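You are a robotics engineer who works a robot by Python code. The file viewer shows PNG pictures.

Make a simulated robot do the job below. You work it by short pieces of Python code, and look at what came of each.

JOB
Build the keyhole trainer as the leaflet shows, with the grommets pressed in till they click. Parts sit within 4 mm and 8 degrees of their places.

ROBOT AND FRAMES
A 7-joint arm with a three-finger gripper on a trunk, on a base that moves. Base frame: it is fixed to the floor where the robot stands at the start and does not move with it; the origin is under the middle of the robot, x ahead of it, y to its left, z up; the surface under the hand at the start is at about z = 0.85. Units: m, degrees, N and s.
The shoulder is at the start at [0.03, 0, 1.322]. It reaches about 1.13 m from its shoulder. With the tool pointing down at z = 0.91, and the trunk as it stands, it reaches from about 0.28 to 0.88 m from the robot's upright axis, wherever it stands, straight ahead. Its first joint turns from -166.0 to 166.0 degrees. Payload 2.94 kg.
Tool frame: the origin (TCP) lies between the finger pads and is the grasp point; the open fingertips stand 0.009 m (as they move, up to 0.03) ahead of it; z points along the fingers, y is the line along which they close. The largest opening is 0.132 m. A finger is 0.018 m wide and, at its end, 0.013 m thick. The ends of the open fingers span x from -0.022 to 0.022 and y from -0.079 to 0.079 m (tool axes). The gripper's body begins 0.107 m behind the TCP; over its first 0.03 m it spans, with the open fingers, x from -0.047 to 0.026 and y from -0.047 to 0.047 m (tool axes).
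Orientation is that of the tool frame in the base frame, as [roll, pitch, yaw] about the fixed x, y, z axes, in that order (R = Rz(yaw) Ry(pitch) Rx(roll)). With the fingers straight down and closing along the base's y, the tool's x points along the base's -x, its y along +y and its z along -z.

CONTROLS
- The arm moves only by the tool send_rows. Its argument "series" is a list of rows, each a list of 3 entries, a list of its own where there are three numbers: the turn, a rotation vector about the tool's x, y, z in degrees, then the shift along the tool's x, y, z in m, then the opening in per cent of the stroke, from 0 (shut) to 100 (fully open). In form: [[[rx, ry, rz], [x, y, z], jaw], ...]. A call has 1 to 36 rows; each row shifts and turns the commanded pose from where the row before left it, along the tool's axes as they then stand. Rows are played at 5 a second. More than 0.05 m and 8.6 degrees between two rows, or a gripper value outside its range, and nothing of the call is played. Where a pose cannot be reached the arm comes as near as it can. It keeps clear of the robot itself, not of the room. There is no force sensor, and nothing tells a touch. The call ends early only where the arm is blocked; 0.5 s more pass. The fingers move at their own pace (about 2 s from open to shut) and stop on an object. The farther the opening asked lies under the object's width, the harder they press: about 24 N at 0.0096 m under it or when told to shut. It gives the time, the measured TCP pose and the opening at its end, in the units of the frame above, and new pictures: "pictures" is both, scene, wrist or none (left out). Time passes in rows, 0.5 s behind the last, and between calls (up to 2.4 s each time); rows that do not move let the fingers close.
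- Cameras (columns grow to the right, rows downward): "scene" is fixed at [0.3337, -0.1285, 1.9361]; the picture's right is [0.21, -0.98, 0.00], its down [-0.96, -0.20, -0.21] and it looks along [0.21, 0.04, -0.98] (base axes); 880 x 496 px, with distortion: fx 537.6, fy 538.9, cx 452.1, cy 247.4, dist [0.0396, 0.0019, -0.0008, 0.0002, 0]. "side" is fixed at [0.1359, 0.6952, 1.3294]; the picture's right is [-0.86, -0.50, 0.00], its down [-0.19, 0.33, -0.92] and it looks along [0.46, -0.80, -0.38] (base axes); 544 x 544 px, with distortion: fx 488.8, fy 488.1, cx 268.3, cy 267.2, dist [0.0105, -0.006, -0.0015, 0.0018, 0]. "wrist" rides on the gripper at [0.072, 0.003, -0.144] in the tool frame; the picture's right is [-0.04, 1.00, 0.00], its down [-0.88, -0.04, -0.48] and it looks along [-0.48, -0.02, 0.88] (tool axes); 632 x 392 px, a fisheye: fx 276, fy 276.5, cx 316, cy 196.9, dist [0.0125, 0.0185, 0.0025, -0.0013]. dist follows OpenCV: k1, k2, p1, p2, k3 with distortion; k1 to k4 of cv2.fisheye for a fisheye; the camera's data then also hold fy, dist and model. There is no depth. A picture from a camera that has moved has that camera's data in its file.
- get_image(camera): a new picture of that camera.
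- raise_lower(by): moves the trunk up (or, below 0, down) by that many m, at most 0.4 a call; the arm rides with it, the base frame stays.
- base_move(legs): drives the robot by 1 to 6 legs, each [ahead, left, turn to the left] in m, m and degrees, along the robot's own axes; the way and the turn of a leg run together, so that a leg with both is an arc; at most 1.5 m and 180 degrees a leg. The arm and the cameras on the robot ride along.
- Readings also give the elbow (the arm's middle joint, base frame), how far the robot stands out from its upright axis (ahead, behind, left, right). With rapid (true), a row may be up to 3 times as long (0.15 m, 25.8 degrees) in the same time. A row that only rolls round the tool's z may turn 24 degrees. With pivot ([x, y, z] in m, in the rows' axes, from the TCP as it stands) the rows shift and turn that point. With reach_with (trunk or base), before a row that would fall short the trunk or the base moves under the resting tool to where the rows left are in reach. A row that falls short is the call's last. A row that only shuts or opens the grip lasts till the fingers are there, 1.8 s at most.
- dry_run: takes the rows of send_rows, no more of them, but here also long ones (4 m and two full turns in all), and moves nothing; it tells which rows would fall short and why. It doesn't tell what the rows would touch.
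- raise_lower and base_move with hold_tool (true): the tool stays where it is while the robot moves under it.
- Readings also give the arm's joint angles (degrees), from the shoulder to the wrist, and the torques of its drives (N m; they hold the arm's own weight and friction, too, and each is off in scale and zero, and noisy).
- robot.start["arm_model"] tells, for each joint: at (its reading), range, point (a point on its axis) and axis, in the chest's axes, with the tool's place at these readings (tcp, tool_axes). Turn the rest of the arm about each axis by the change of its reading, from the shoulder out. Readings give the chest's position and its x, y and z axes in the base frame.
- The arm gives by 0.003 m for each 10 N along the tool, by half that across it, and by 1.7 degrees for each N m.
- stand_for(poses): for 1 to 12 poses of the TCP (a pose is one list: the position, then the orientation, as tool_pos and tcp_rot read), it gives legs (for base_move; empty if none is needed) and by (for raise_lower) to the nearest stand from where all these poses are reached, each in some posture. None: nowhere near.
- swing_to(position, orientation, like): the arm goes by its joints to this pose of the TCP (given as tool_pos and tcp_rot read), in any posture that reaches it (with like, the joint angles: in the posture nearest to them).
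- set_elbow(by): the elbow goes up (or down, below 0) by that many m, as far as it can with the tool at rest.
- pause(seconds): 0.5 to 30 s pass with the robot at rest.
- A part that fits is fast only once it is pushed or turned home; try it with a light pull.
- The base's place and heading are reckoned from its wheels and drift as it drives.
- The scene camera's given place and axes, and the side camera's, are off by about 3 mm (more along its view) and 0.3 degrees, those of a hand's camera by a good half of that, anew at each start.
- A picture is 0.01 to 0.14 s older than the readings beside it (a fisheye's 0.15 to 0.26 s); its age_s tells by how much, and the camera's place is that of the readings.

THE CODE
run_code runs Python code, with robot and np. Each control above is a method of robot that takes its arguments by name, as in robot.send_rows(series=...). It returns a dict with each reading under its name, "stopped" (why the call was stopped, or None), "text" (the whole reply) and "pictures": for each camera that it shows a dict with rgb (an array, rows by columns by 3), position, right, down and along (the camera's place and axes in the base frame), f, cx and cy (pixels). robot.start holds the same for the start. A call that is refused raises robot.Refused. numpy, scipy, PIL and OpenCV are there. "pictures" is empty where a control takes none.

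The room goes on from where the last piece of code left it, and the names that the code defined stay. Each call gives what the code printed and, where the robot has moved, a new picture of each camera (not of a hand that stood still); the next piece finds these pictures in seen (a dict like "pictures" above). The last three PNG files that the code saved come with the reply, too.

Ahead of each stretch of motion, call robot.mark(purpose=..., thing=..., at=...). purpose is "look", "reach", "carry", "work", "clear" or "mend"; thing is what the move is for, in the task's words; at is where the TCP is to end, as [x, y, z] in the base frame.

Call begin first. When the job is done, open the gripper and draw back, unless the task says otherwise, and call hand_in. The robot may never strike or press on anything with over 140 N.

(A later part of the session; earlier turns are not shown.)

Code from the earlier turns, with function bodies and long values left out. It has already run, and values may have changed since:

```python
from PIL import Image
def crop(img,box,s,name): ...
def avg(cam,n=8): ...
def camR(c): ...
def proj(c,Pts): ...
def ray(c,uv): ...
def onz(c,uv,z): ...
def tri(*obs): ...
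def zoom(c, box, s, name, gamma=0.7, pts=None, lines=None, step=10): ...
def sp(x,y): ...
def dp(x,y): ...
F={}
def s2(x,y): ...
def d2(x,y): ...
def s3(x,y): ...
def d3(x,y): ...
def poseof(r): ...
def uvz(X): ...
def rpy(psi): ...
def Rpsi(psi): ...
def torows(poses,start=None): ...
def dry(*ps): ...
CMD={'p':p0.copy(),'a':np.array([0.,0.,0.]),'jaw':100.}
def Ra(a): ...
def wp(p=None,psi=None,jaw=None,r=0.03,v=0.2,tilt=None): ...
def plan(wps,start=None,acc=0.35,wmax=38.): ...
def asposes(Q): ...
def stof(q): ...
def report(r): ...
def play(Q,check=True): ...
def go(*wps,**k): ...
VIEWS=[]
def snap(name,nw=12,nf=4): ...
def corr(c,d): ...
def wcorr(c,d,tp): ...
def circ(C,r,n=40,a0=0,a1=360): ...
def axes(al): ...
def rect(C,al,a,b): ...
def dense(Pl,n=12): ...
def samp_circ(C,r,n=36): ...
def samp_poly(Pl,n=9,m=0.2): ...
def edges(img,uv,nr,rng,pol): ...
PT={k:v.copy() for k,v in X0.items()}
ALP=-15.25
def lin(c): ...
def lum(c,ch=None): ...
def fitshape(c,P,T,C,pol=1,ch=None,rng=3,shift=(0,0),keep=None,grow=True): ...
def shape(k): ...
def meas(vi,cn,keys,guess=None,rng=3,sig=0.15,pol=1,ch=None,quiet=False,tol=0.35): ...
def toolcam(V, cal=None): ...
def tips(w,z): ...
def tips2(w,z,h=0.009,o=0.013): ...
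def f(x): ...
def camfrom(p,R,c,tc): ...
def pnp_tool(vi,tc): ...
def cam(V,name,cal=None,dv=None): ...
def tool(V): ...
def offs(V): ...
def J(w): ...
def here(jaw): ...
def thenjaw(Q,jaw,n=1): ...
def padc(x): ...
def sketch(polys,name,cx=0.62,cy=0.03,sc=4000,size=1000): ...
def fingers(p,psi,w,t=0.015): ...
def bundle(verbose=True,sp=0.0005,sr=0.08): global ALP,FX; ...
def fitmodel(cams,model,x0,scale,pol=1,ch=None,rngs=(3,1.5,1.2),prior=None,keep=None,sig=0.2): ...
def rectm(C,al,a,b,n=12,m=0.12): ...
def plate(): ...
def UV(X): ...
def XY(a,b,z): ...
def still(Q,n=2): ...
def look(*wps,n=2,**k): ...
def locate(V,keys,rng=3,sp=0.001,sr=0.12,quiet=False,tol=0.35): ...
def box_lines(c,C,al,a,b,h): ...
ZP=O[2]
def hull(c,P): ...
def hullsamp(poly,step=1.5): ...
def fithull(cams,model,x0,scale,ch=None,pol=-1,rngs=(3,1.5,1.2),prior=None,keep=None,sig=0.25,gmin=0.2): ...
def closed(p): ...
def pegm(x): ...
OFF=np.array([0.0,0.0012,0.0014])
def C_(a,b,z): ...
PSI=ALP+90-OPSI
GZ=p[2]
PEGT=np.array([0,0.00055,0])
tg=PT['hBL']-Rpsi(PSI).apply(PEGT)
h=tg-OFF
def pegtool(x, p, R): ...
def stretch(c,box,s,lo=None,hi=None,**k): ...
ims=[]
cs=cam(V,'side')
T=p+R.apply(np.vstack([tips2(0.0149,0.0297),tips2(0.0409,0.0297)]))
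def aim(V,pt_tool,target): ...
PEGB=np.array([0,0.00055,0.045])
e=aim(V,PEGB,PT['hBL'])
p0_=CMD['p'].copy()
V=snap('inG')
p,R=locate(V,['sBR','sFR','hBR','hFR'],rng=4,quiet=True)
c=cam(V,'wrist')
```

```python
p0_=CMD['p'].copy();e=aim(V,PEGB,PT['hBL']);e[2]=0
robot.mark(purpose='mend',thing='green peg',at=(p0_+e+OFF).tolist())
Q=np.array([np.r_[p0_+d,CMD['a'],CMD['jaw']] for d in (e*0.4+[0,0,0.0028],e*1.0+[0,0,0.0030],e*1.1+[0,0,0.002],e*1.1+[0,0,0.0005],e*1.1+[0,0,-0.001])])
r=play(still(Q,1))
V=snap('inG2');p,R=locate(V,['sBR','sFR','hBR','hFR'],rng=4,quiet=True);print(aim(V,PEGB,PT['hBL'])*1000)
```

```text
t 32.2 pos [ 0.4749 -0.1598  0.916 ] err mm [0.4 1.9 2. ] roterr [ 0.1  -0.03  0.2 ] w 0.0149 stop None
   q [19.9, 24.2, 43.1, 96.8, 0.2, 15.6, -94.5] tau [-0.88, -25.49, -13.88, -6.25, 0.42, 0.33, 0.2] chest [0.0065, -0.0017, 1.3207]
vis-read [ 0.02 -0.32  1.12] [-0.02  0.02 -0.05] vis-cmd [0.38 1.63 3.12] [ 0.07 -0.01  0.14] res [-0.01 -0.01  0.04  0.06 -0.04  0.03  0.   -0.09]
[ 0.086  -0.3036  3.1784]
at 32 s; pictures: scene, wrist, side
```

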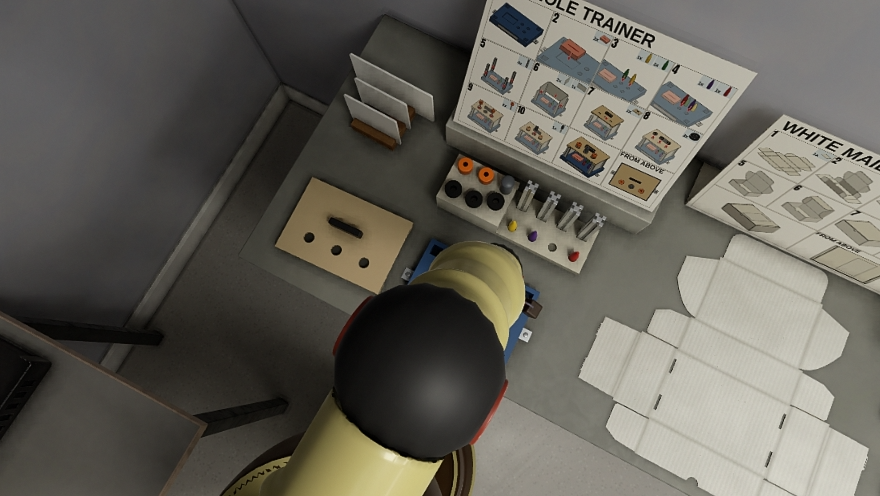

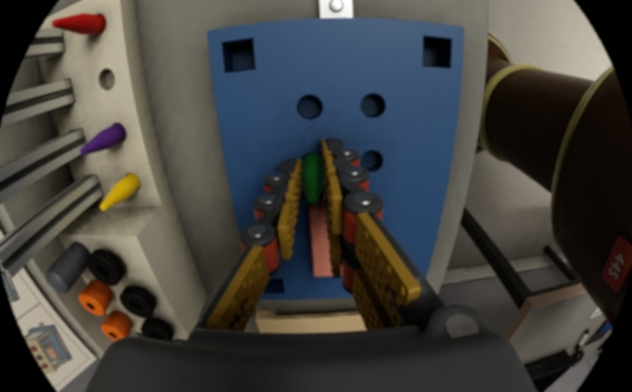

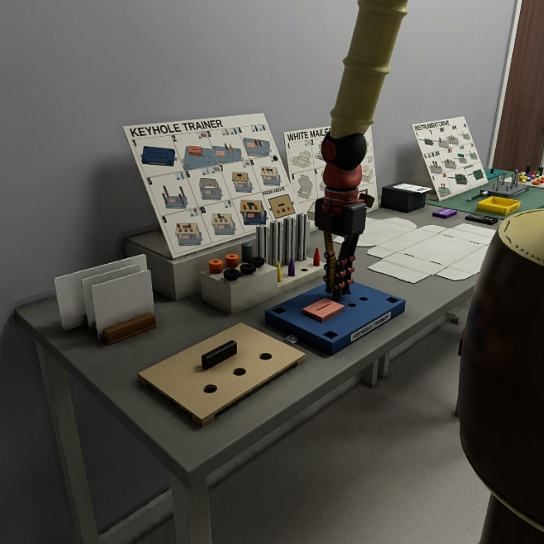

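```python
p0_=CMD['p'].copy()
robot.mark(purpose='work',thing='green peg',at=(p0_+[0,0,-0.0095]+OFF).tolist())
r=look(wp(p0_+[0,-0.0002,-0.0097],v=0.025),n=2)
V=snap('inG3');p,R=locate(V,['sBR','sFR','hBR','hFR'],rng=4,quiet=True);print(aim(V,PEGB,PT['hBL'])*1000)
c=cam(V,'wrist')
zoom(c,(270,110,350,215),8,'a.png',gamma=0.5,lines=[closed(hull(c,pegtool([0,0.00055,0.045],p,R))[0]),closed(proj(c,circ(PT['hBL'],0.0087)))])
```

```text
t 33.3 pos [ 0.4737 -0.1602  0.9088] err mm [-0.8  1.7  4.5] roterr [ 0.1  -0.03  0.2 ] w 0.0149 stop None
   q [19.9, 25.3, 43.4, 96.0, 0.0, 15.2, -94.4] tau [-1.67, -21.9, -12.5, -5.94, 0.37, 0.23, 0.32] chest [0.005, -0.0003, 1.321]
vis-read [ 1.  -0.4 -0.2] [-0.01 -0.   -0.06] vis-cmd [0.16 1.35 4.3 ] [ 0.08 -0.03  0.14] res [-0.01 -0.02  0.03  0.06  0.02  0.02 -0.07 -0.07]
[ 0.2886  0.1652 11.7035]
at 33 s; pictures: scene, wrist, side, a.png
```

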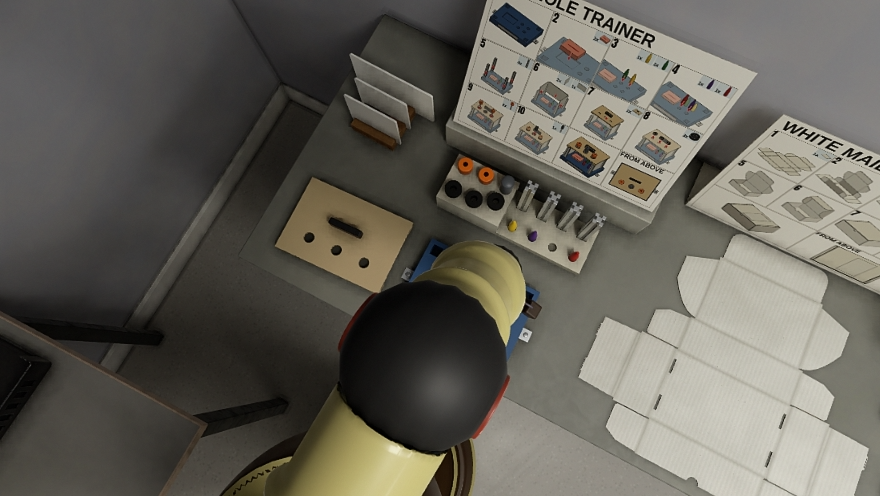

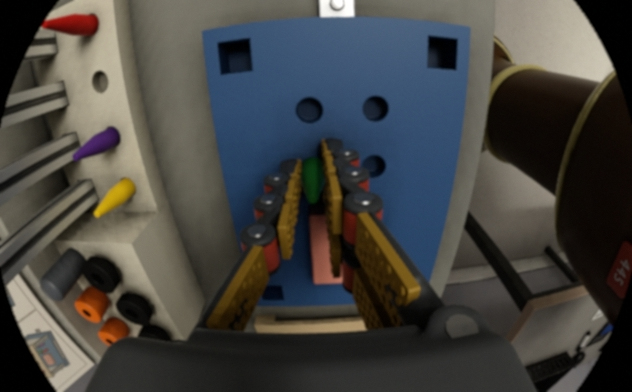

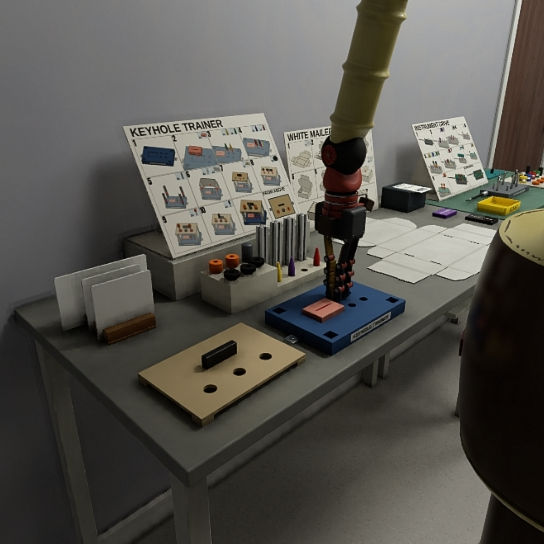

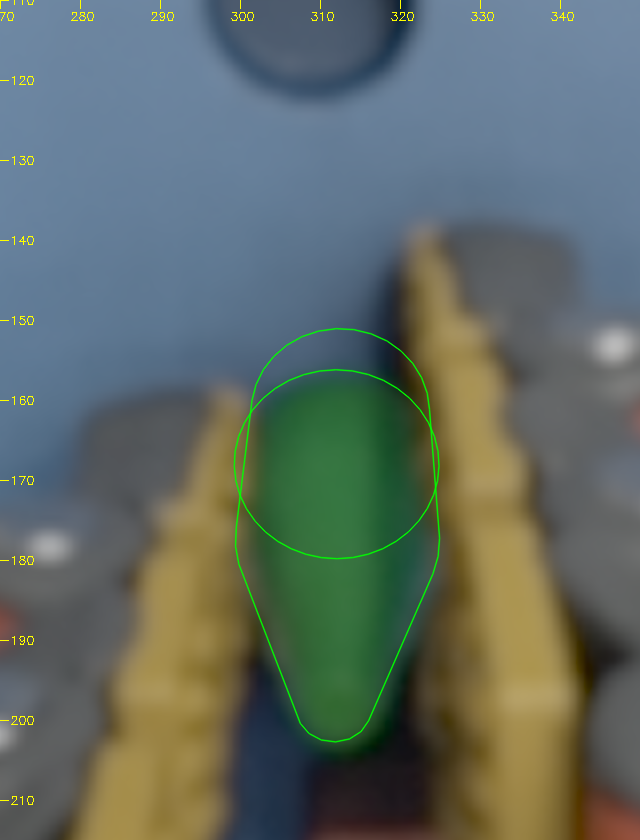

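```python
tc=toolcam(V)
def onx(c,uv,x):
    v=ray(c,uv);p=np.array(c['position']);return p+v*((x-p[0])/v[:,0])[:,None]
print('single',onx(tc,[(264,181),(254.5,206),(240,234),(280,163)],0.0095)*1000)
print('double',onx(tc,[(358.5,155),(368,174),(382,203),(342,142)],0.0225)*1000)
print('prox single',onx(tc,[(243,258),(215,300),(197,327)],0.009)*1000)
# box face next to yellow peg
c=cam(VIEWS[10],'wrist')
for uv,z in (((100.3,144.3),0.9135),((132.5,126.5),0.8665),((33.5,157),0.9135)): print(UV(onz(c,uv,z)[0])*1000)
print(tri((cam(VIEWS[10],'wrist'),np.array([100.3,144.3])),(cam(VIEWS[0],'scene'),F['boxFR'][0]),(cam(VIEWS[1],'wrist'),np.array([308,245.3]))))
```

```text
single [[  9.5    -25.1251  -5.0702]
 [  9.5    -25.1979 -31.909 ]
 [  9.5    -27.047  -53.6881]
 [  9.5    -19.2162  20.6723]]
double [[ 22.5     25.9556  -5.6603]
 [ 22.5     26.6804 -30.0771]
 [ 22.5     27.4238 -55.6996]
 [ 22.5     19.4222  17.6038]]
prox single [[  9.     -22.8482 -67.6001]
 [  9.     -27.8125 -87.5326]
 [  9.     -30.548  -98.1111]]
[-12.2531 155.563  913.5   ]
[-11.7101 156.5849 866.5   ]
[-11.6762 249.1633 913.5   ]
(array([ 0.6133, -0.1638,  0.9139]), [array([-0.8 , -0.56]), array([-0.3 , -0.13]), array([ 0.11, -0.37])])
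at 33 s; pictures: none, as the robot has not moved
```

```python
OFF=np.array([0.0002,0.0012,0.0014]);OPSI=0.15
def release(w,up=0.002):
    p=CMD['p'].copy()
    Q=np.array([np.r_[p+[0,0,up],CMD['a'],CMD['jaw']]])
    return thenjaw(Q,J(w),1)
def pick_peg(u_,psi,name,w=0.026,zc=0.962):
    robot.mark(purpose='clear',thing=HELD['name'],at=[CMD['p'][0],CMD['p'][1],zc])
    Q=release(w);st=stof(Q[-1]);play(Q)
    tg=XY(u_,0.1803,0.903)-Rpsi(psi).apply([0,0.00055,0])
    robot.mark(purpose='reach',thing=name,at=tg.tolist());h=tg-OFF
    Q=plan([wp([st['p'][0],st['p'][1],zc],r=0.014,v=0.12),wp([h[0],h[1],zc],psi=psi-OPSI,r=0.014),wp(h,v=0.08)])
    r=play(thenjaw(still(Q,1),J(0.007),2));HELD['name']=name
    return r
HELD={'name':'green peg'}
r=pick_peg(0.013,ALP+108,'yellow peg',w=0.025,zc=0.968)
V=snap('gripY');p,R=locate(V,['sBR','sFR','hBR','hFR','hFL'],rng=4,quiet=True);print(UV(p)*1000);GZ=p[2]
c=cam(V,'wrist');cs=cam(V,'side')
def pegw(u_,v_,zb): return pegm([u_,v_,0.008,zb+0.028,zb+0.055,0.0025,zb+0.012])
zoom(cs,(260,200,380,320),8,'b.png',lines=[closed(hull(cs,pegw(0.022,0.021,ZP-0.012))[0])])
```

```text
t 34.2 pos [ 0.4732 -0.1593  0.9086] err mm [-1.3  2.6  2.3] roterr [-0.04  0.22  0.2 ] w 0.0249 stop None
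   q [19.9, 25.3, 43.4, 96.1, 0.1, 15.2, -94.4] tau [-0.81, -25.74, -13.95, -5.51, 0.29, 0.35, 0.23] chest [0.0061, -0.0008, 1.3198]
t 38.3 pos [ 0.6298 -0.194   0.9038] err mm [-0.9  1.2  2.2] roterr [0.2  0.01 0.15] w 0.0149 stop None
   q [18.0, 41.7, 32.9, 74.2, 0.3, 30.9, -110.6] tau [-0.67, -33.0, -17.64, -9.29, 0.27, 0.36, 0.28] chest [0.0066, -0.001, 1.3208]
16 wrist hFL [528.34 220.86] d [ 1.63 -0.15] grow -0.22 rms 0.38 n 0.94 BAD
vis-read [ 1.08  0.01 -0.65] [-0.03  0.02 -0.13] vis-cmd [0.2  1.24 1.55] [0.17 0.02 0.02] res [ 0.03 -0.02  0.05  0.08 -0.05 -0.06 -0.06  0.  ]
[ 12.7952 180.8114 903.153 ]
at 38 s; pictures: scene, wrist, side, b.png
```

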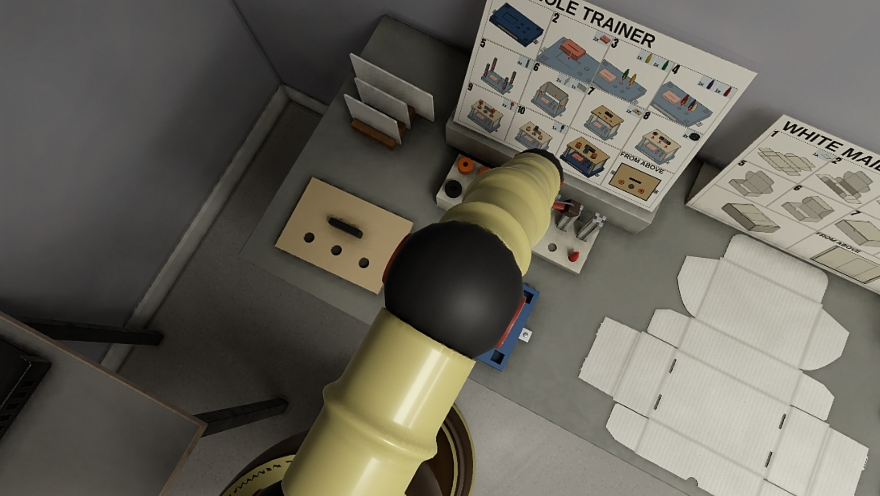

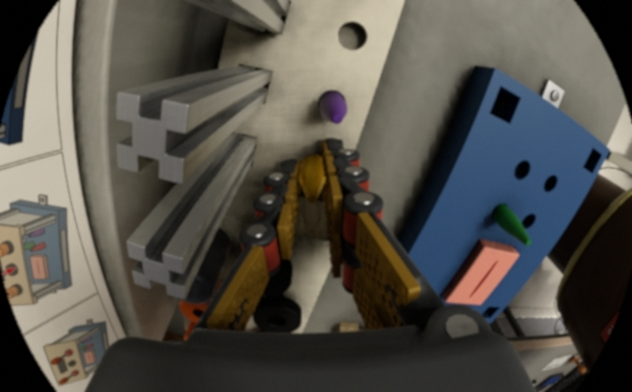

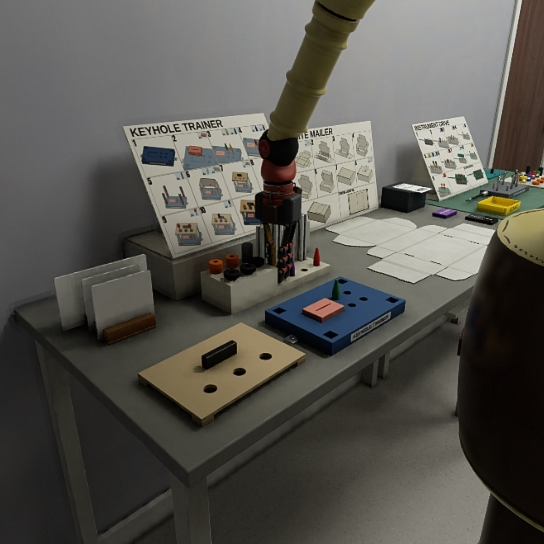

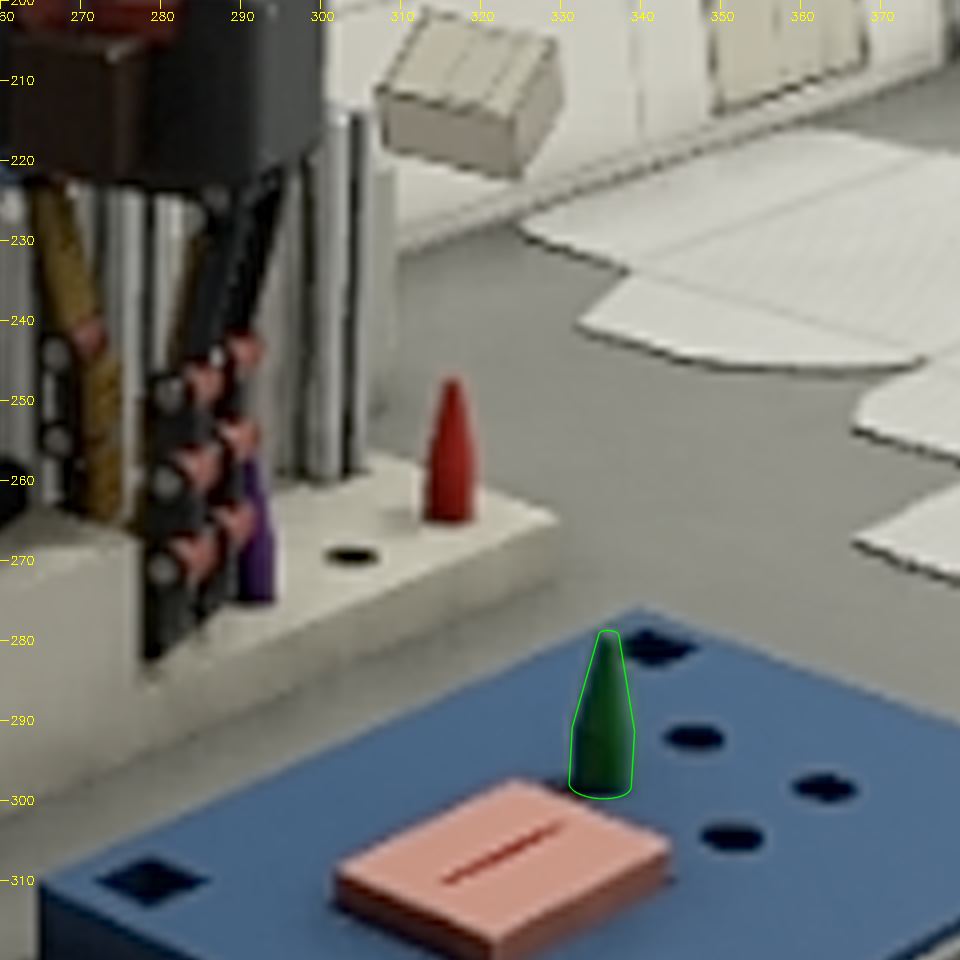

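```python
def carry_peg(hole,keys,psi=None,zc=0.955,gap=0.0025):
    psi=CMD['a'][0]+OPSI if psi is None else psi
    zb=GZ-0.8582
    HELD['b']=np.array([0,0.00055,zb]);HELD['hole']=hole;HELD['keys']=keys
    tg=PT[hole]-Rpsi(psi).apply(HELD['b'])+[0,0,gap]
    robot.mark(purpose='carry',thing=HELD['name'],at=(tg-[0,0,gap+0.012]).tolist())
    p0_=CMD['p'].copy();h=tg-OFF
    r=look(wp([p0_[0],p0_[1],zc],r=0.02,v=0.08),wp([h[0],h[1],zc],psi=psi-OPSI,r=0.015),wp(h+[0,0,0.008],v=0.06,r=0.003),wp(h,v=0.02),n=3)
    V=snap('hov');p,R=locate(V,keys,rng=4,quiet=True);print('aim',aim(V,HELD['b'],PT[hole])*1000)
    c=cam(V,'wrist')
    zoom(c,(270,110,350,215),8,'a.png',gamma=0.5,lines=[closed(hull(c,pegtool(HELD['b'],p,R))[0]),closed(proj(c,circ(PT[hole],0.0087)))])
    return V
V=carry_peg('hBR',['sBR','sFR','hFR'])
```

```text
t 41.4 pos [ 0.4645 -0.1982  0.9233] err mm [0.4 1.7 2. ] roterr [0.2  0.01 0.15] w 0.0149 stop None
   q [24.7, 23.6, 43.0, 96.2, 0.4, 17.0, -117.5] tau [-1.32, -25.38, -14.47, -6.35, 0.3, 0.25, 0.27] chest [0.006, -0.0008, 1.3209]
17 wrist hFR [367.07 173.9 ] d [0.35 0.39] grow -0.23 rms 0.39 n 0.72 BAD
vis-read [ 0.13 -0.37  0.11] [-0.    0.01 -0.09] vis-cmd [0.52 1.33 2.08] [0.2  0.02 0.06] res [ 0.   -0.04 -0.01  0.04]
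aim [-0.3042 -0.2897 -3.1784]
at 41 s; pictures: scene, wrist, side, a.png
```

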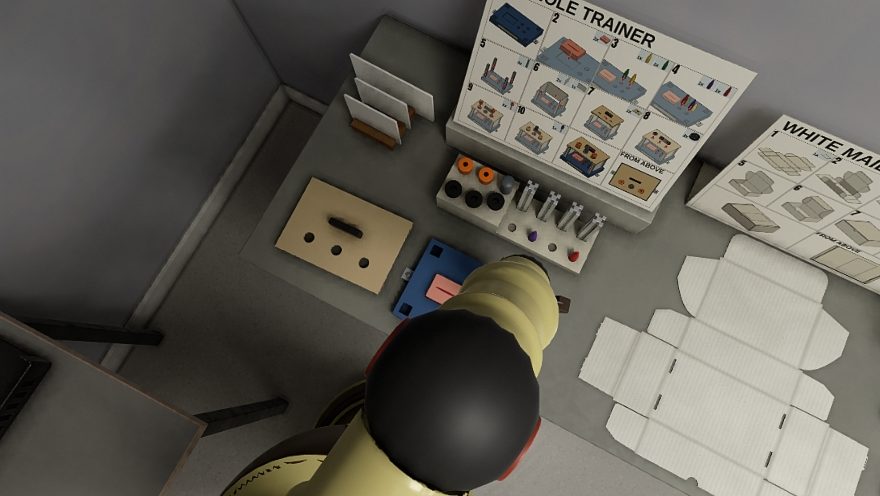

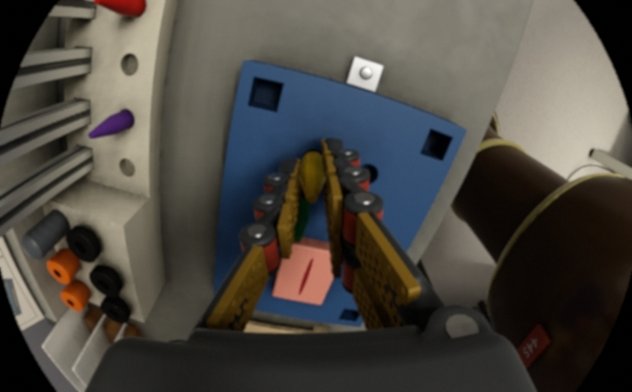

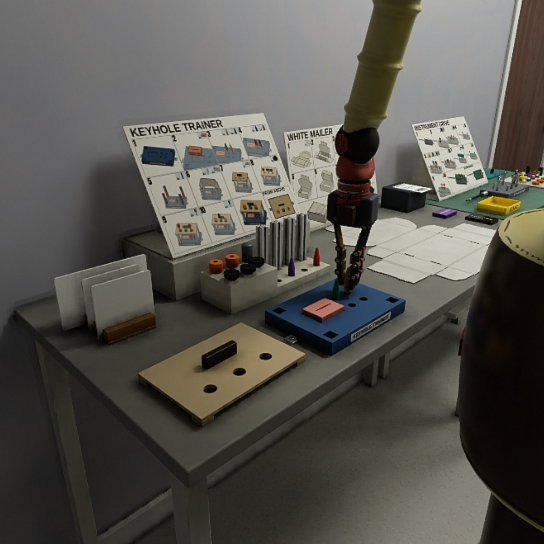

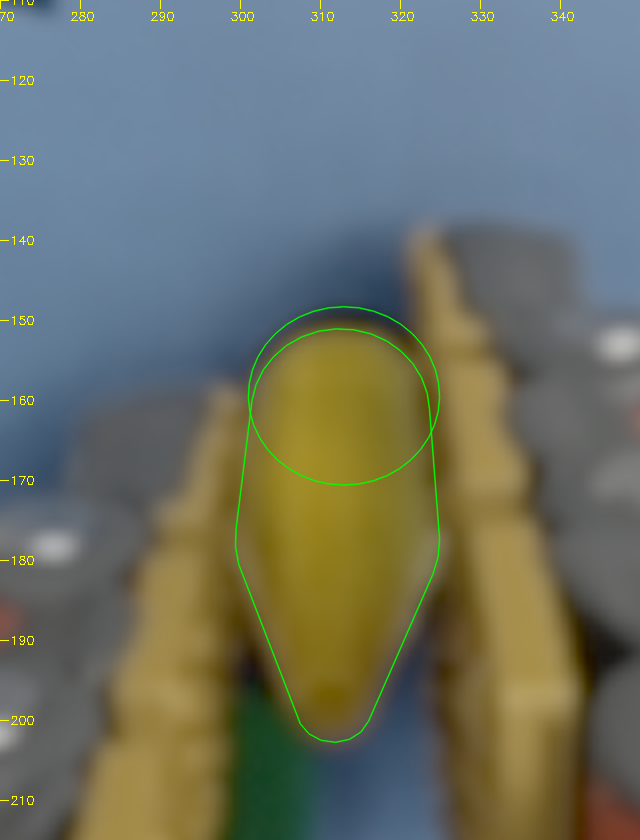

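```python
def insert(V,pt,target,depth,keys,first=0.0045,over=0.0015,v=0.03):
    e=aim(V,pt,target);p0_=CMD['p'].copy()
    robot.mark(purpose='carry',thing=HELD['name'],at=(p0_+e+OFF-[0,0,depth]).tolist())
    go(wp(p0_+e+[0,0,0.0015],v=0.02,r=0.001),wp(p0_+e-[0,0,first],v=0.02))
    V=snap('start in',nw=6,nf=1);locate(V,keys,rng=4,quiet=True);a=aim(V,pt,target);print('aim',a*1000)
    if a[2]<0.0013: print('NOT IN');return V,False
    look(wp(p0_+e+np.r_[a[:2]*0.5,0]-[0,0,depth+over],v=v),n=1)
    V=snap('in');locate(V,keys,rng=4,quiet=True);a=aim(V,pt,target);print('aim',a*1000)
    return V,a[2]>depth-0.0012
V,ok=insert(V,HELD['b'],PT['hBR'],0.012,['sBR','sFR','sFL']);print(ok)
```

```text
t 42.3 pos [ 0.4644 -0.1984  0.9158] err mm [0.6 1.8 2.1] roterr [ 0.2  -0.09  0.15] w 0.0149 stop None
   q [24.7, 24.5, 43.4, 95.6, 0.5, 16.3, -117.5] tau [-0.78, -25.51, -14.72, -6.48, 0.2, 0.3, 0.28] chest [0.0061, -0.0009, 1.3209]
vis-read [ 0.3  -0.23  1.51] [-0.08  0.05 -0.06] vis-cmd [0.89 1.57 3.65] [ 0.13 -0.04  0.08] res [-0.06 -0.09  0.01  0.14  0.06 -0.05]
aim [-0.417  -0.177   2.9271]
t 43.1 pos [ 0.4645 -0.199   0.909 ] err mm [0.9 1.3 4.3] roterr [ 0.2  -0.09  0.15] w 0.0149 stop None
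   q [24.7, 25.4, 43.6, 95.1, 0.5, 15.8, -117.6] tau [-1.8, -21.61, -12.58, -6.23, 0.19, 0.17, 0.31] chest [0.0043, -0.0002, 1.3203]
vis-read [-0.28  0.36 -0.19] [-0.06  0.04 -0.07] vis-cmd [0.62 1.64 4.16] [ 0.14 -0.05  0.08] res [-0.03 -0.12 -0.05  0.18  0.1  -0.06]
aim [ 0.0554 -0.1715 11.418 ]
True
at 43 s; pictures: scene, wrist, side
```

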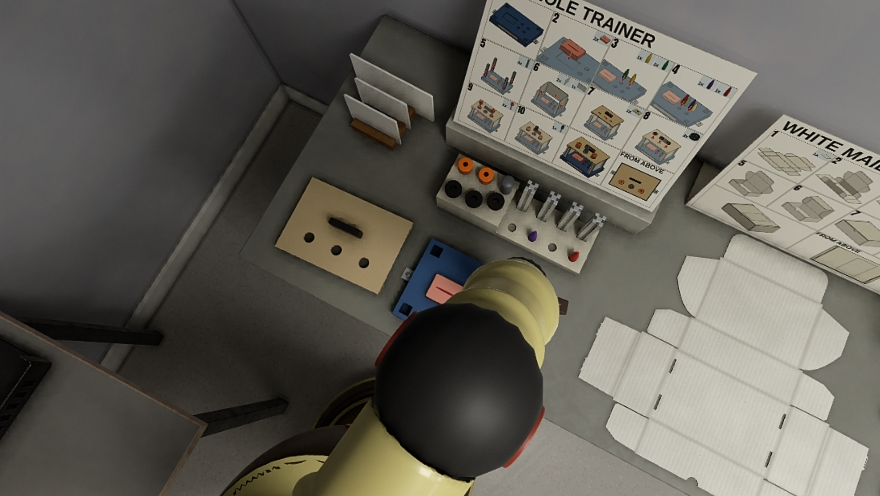

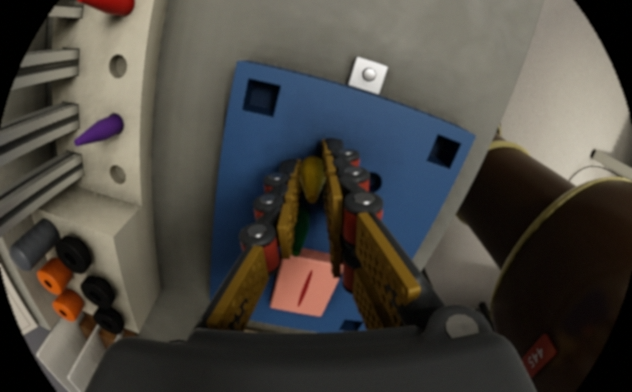

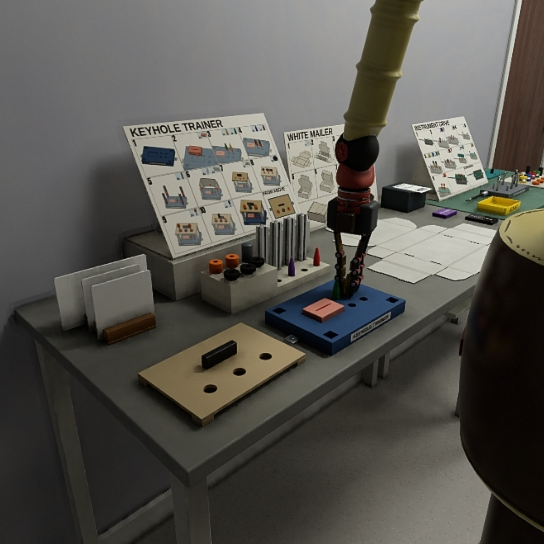

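```python
OFF=np.array([0.0005,0.0014,0.0015]);OPSI=0.1
r=pick_peg(0.058,ALP+90,'purple peg',w=0.025,zc=0.968)
V=snap('gripP');p,R=locate(V,['sBR','sFR','hFR'],rng=4,quiet=True);print(UV(p)*1000);GZ=p[2]
if 0.0142<r['gripper_width']<0.0156:
    V=carry_peg('hFR',['sBR','sFR','sFL'],zc=0.975)
```

```text
t 44.2 pos [ 0.463  -0.1976  0.908 ] err mm [-0.6  2.7  1.3] roterr [0.2  0.01 0.15] w 0.0252 stop None
   q [24.7, 25.3, 43.6, 95.1, 0.4, 15.9, -117.5] tau [-1.08, -25.84, -13.83, -5.56, 0.32, 0.25, 0.27] chest [0.0045, -0.0014, 1.3204]
t 48.2 pos [ 0.6186 -0.2369  0.9033] err mm [0.3 2.1 1.8] roterr [ 0.18  0.26 -0.1 ] w 0.0148 stop None
   q [22.1, 41.9, 33.1, 73.3, 0.2, 31.5, -96.7] tau [-0.96, -33.46, -18.04, -9.79, 0.23, 0.42, 0.25] chest [0.0068, -0.0014, 1.3204]
vis-read [-0.29 -0.86 -0.7 ] [-0.02 -0.05  0.05] vis-cmd [-0.03  1.2   1.1 ] [ 0.16  0.21 -0.05] res [ 0.02  0.01 -0.01 -0.02 -0.02 -0.01]
[ 58.3313 180.3895 902.5995]
t 52.1 pos [ 0.4227 -0.1863  0.9241] err mm [-0.6  2.8  3.4] roterr [ 0.18  0.26 -0.1 ] w 0.0148 stop None
   q [25.6, 19.5, 46.2, 101.0, 0.4, 13.3, -100.3] tau [-1.47, -23.47, -14.14, -6.18, 0.22, 0.42, 0.33] chest [0.0058, -0.001, 1.3205]
21 wrist sFL [358.74 301.62] d [-1.56 -0.88] grow -2.21 rms 0.36 n 0.56 BAD
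vis-read [ 0.84 -1.   -0.44] [-0.01 -0.02  0.04] vis-cmd [0.26 1.8  2.97] [ 0.17  0.24 -0.06] res [ 0.    0.01 -0.02 -0.02]
aim [ 0.4254 -0.535  -3.9693]
at 52 s; pictures: scene, wrist, side, a.png
```

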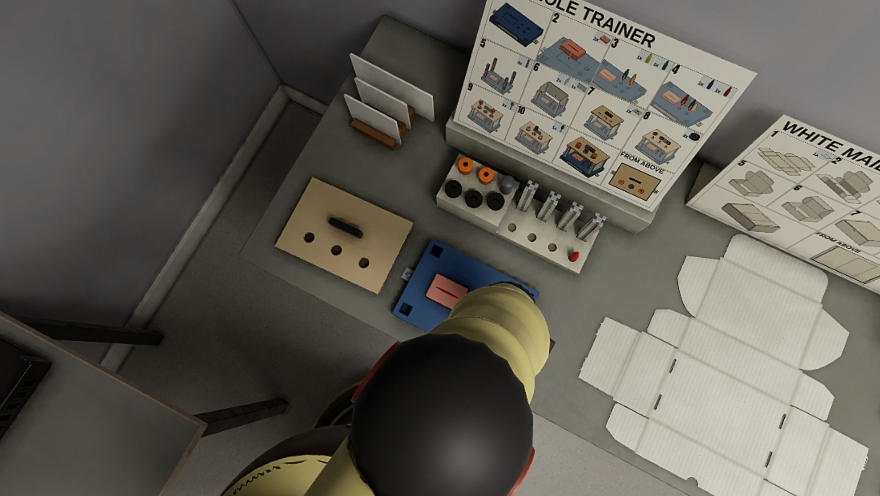

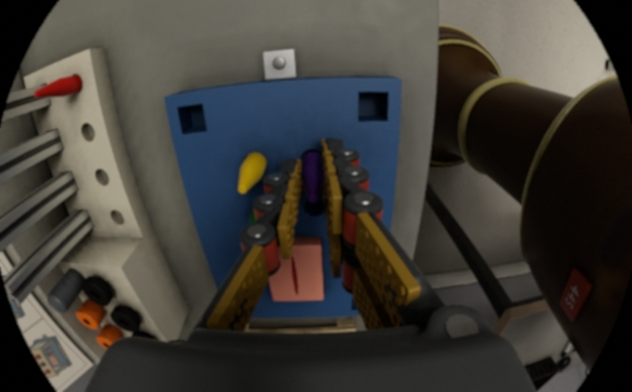

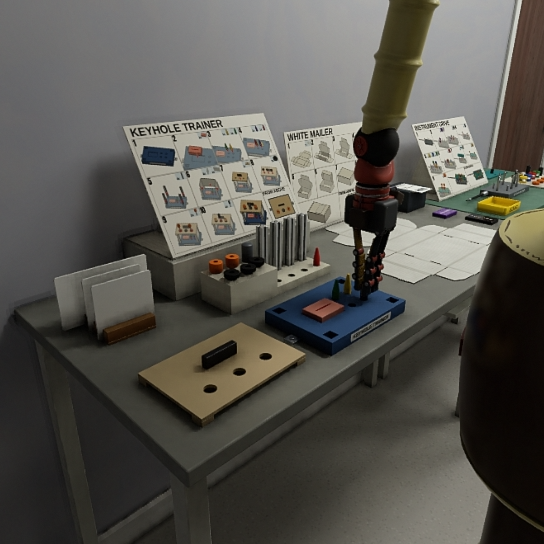

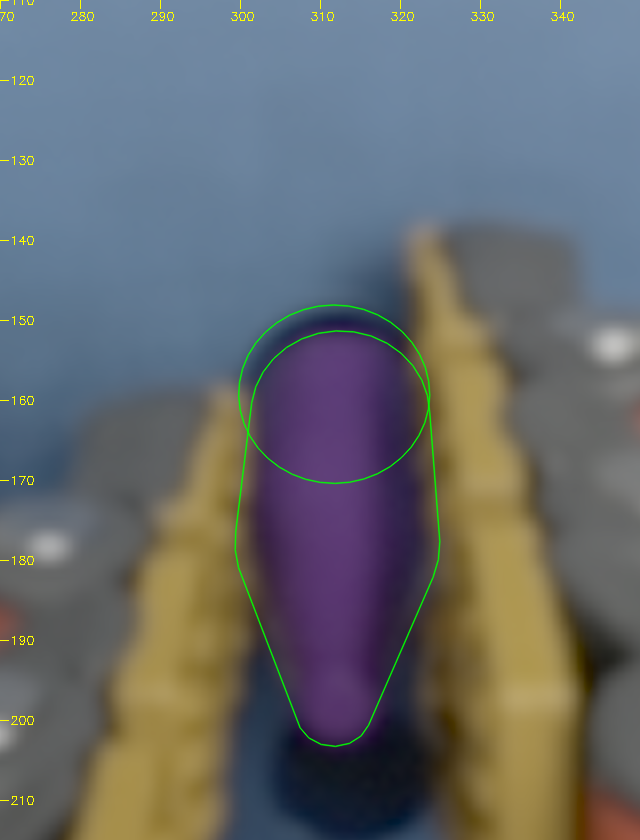

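```python
V,ok=insert(V,HELD['b'],PT['hFR'],0.012,['sBR','sFR'],over=0.001);print(ok)
if ok:
    r=pick_peg(0.148,ALP+90,'red peg',w=0.024,zc=0.968)
    V=snap('gripR');p,R=locate(V,['sBR','sFR','hFL'],rng=4,quiet=True);print(UV(p)*1000);GZ=p[2]
    if 0.0142<r['gripper_width']<0.0156:
        V=carry_peg('hFL',['sBR','sFR'],zc=0.978)
```

```text
t 53.1 pos [ 0.4236 -0.1886  0.916 ] err mm [-0.1  1.   3.8] roterr [ 0.15  0.17 -0.1 ] w 0.0148 stop None
   q [25.6, 20.6, 46.6, 100.1, 0.4, 12.6, -100.4] tau [-1.16, -23.91, -13.45, -4.97, 0.25, 0.36, 0.23] chest [0.006, -0.0011, 1.3205]
vis-read [ 0.46  0.54 -0.29] [ 0.01 -0.01  0.04] vis-cmd [0.36 1.58 3.48] [ 0.16  0.16 -0.07] res [ 0.01  0.02 -0.01 -0.01]
aim [-0.1597  0.2318  3.9845]
t 53.8 pos [ 0.4237 -0.1878  0.9085] err mm [0.1 1.7 4.8] roterr [ 0.05  0.19 -0.1 ] w 0.0148 stop None
   q [25.6, 21.4, 46.8, 99.6, 0.4, 12.2, -100.4] tau [-1.53, -20.36, -11.89, -5.34, 0.22, 0.08, 0.3] chest [0.0033, -0.0003, 1.3218]
vis-read [ 0.37 -0.08  0.3 ] [-0.01 -0.01  0.03] vis-cmd [0.44 1.64 5.07] [ 0.05  0.18 -0.08] res [-0.01  0.01  0.   -0.01]
aim [-0.15    0.1374 10.8977]
True
t 54.9 pos [ 0.4234 -0.189   0.9087] err mm [-0.2  0.5  3. ] roterr [ 0.2   0.36 -0.1 ] w 0.0242 stop None
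   q [25.6, 21.4, 46.8, 99.6, 0.3, 12.2, -100.3] tau [-0.18, -23.68, -13.06, -5.23, 0.29, 0.23, 0.34] chest [0.0049, -0.0014, 1.3206]
t 59.4 pos [ 0.5932 -0.3239  0.9037] err mm [-1.1  1.8  2.2] roterr [ 0.18  0.26 -0.  ] w 0.0147 stop None
   q [30.0, 43.8, 32.3, 70.3, 0.2, 33.7, -104.5] tau [-1.48, -34.61, -17.96, -9.61, 0.14, 0.41, 0.36] chest [0.0073, -0.0029, 1.3209]
24 wrist hFL [507.25 277.96] d [0.45 1.16] grow 0.67 rms 0.48 n 0.47 BAD
vis-read [ 1.15 -0.41 -0.71] [-0.01 -0.   -0.03] vis-cmd [0.05 1.37 1.49] [ 0.17  0.26 -0.03] res [-0.03 -0.03  0.01  0.02]
[148.1459 180.4249 902.9895]
t 63.6 pos [ 0.4341 -0.148   0.9242] err mm [0.1 2.5 3.1] roterr [ 0.15  0.17 -0.  ] w 0.0147 stop None
   q [20.4, 18.6, 47.1, 101.1, 0.5, 13.2, -95.3] tau [-1.45, -22.6, -13.45, -5.29, 0.26, 0.29, 0.21] chest [0.0057, 0.0004, 1.3202]
vis-read [-0.   -1.12  0.1 ] [-0.01 -0.   -0.01] vis-cmd [0.14 1.38 3.19] [ 0.14  0.16 -0.01] res [-0.01 -0.01 -0.   -0.  ]
aim [ 0.4872 -0.0891 -4.1873]
at 64 s; pictures: scene, wrist, side, a.png
```

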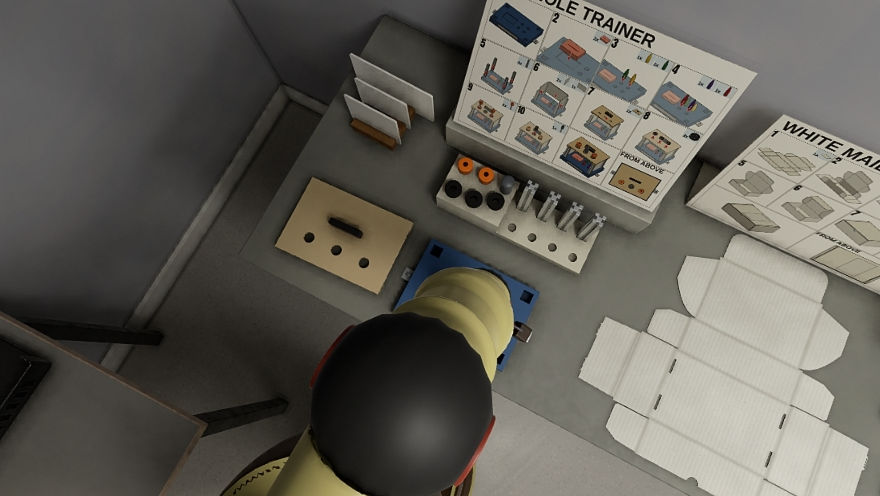

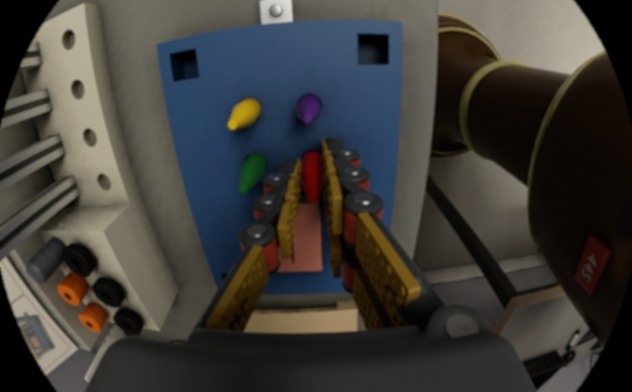

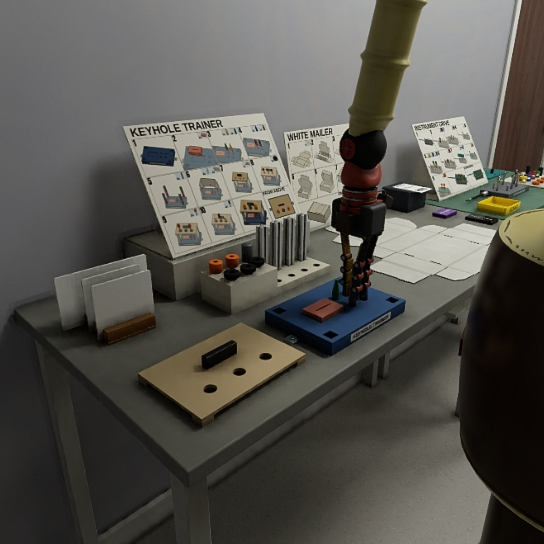

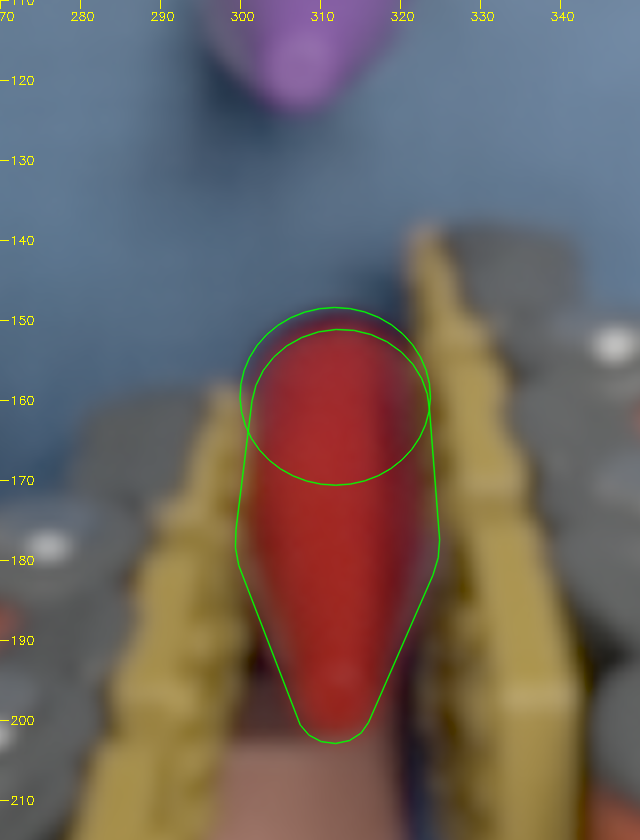

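```python
V,ok=insert(V,HELD['b'],PT['hFL'],0.012,['sBR','sFR'],over=0.001);print(ok)
print([(i,v['name']) for i,v in enumerate(VIEWS)])
def cross(C,al,a=0.010,s=0.003,d=0.005):
    u,v=axes(al);pts=[]
    for k in range(4):
        e1,e2=[(u,v),(v,-u),(-u,-v),(-v,u)][k]
        pts+=[C+e1*a-e2*a,C+e1*a-e2*s,C+e1*(a-d)-e2*s,C+e1*(a-d)+e2*s,C+e1*a+e2*s]
    return np.array(pts+pts[:1])
for nm,vi in(('a.png',16),('b.png',20),('c.png',24)):
    c=cam(VIEWS[vi],'wrist')
    zoom(c,(70,60,290,330),5,nm,lines=[proj(c,dense(cross(XY(u_,0.2325,0.987),ALP),3)) for u_ in(0.013,0.058,0.103,0.148)])
```

```text
t 64.6 pos [ 0.4339 -0.1487  0.9159] err mm [-0.5  1.9  3.5] roterr [0.18 0.26 0.2 ] w 0.0147 stop None
   q [20.5, 19.7, 47.5, 100.4, 0.8, 12.5, -95.6] tau [-0.21, -23.12, -13.73, -5.42, 0.29, 0.29, 0.27] chest [0.0059, 0.0003, 1.3202]
vis-read [ 0.31 -0.21 -0.06] [-0.   -0.01 -0.15] vis-cmd [-0.24  1.67  3.41] [0.17 0.25 0.05] res [-0.01 -0.07 -0.01  0.06]
aim [ 0.4474 -0.3225  4.2707]
t 65.3 pos [ 0.4339 -0.1484  0.9101] err mm [-0.8  2.3  6.2] roterr [0.25 0.14 0.2 ] w 0.0147 stop None
   q [20.4, 20.6, 47.7, 99.7, 1.0, 12.1, -95.7] tau [-0.79, -20.54, -11.39, -4.83, 0.06, 0.11, 0.37] chest [0.0034, -0.0001, 1.3212]
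vis-read [ 0.73 -0.37 -0.78] [ 0.01 -0.01 -0.17] vis-cmd [-0.03  1.98  5.39] [0.26 0.13 0.02] res [-0.   -0.08 -0.02  0.07]
aim [-0.0786 -0.5278 10.7937]
False
[(0, 'start'), (1, 'overbase'), (2, 'overpad'), (3, 'gripPad'), (4, 'overpad2'), (5, 'gripPad2'), (6, 'overRecess'), (7, 'padIn'), (8, 'padEase'), (9, 'padIn2'), (10, 'padFree'), (11, 'gripG'), (12, 'hovG'), (13, 'inG'), (14, 'inG2'), (15, 'inG3'), (16, 'gripY'), (17, 'hov'), (18, 'start in'), (19, 'in'), (20, 'gripP'), (21, 'hov'), (22, 'start in'), (23, 'in'), (24, 'gripR'), (25, 'hov'), (26, 'start in'), (27, 'in')]
at 65 s; pictures: scene, wrist, side, a.png, b.png, c.png
```

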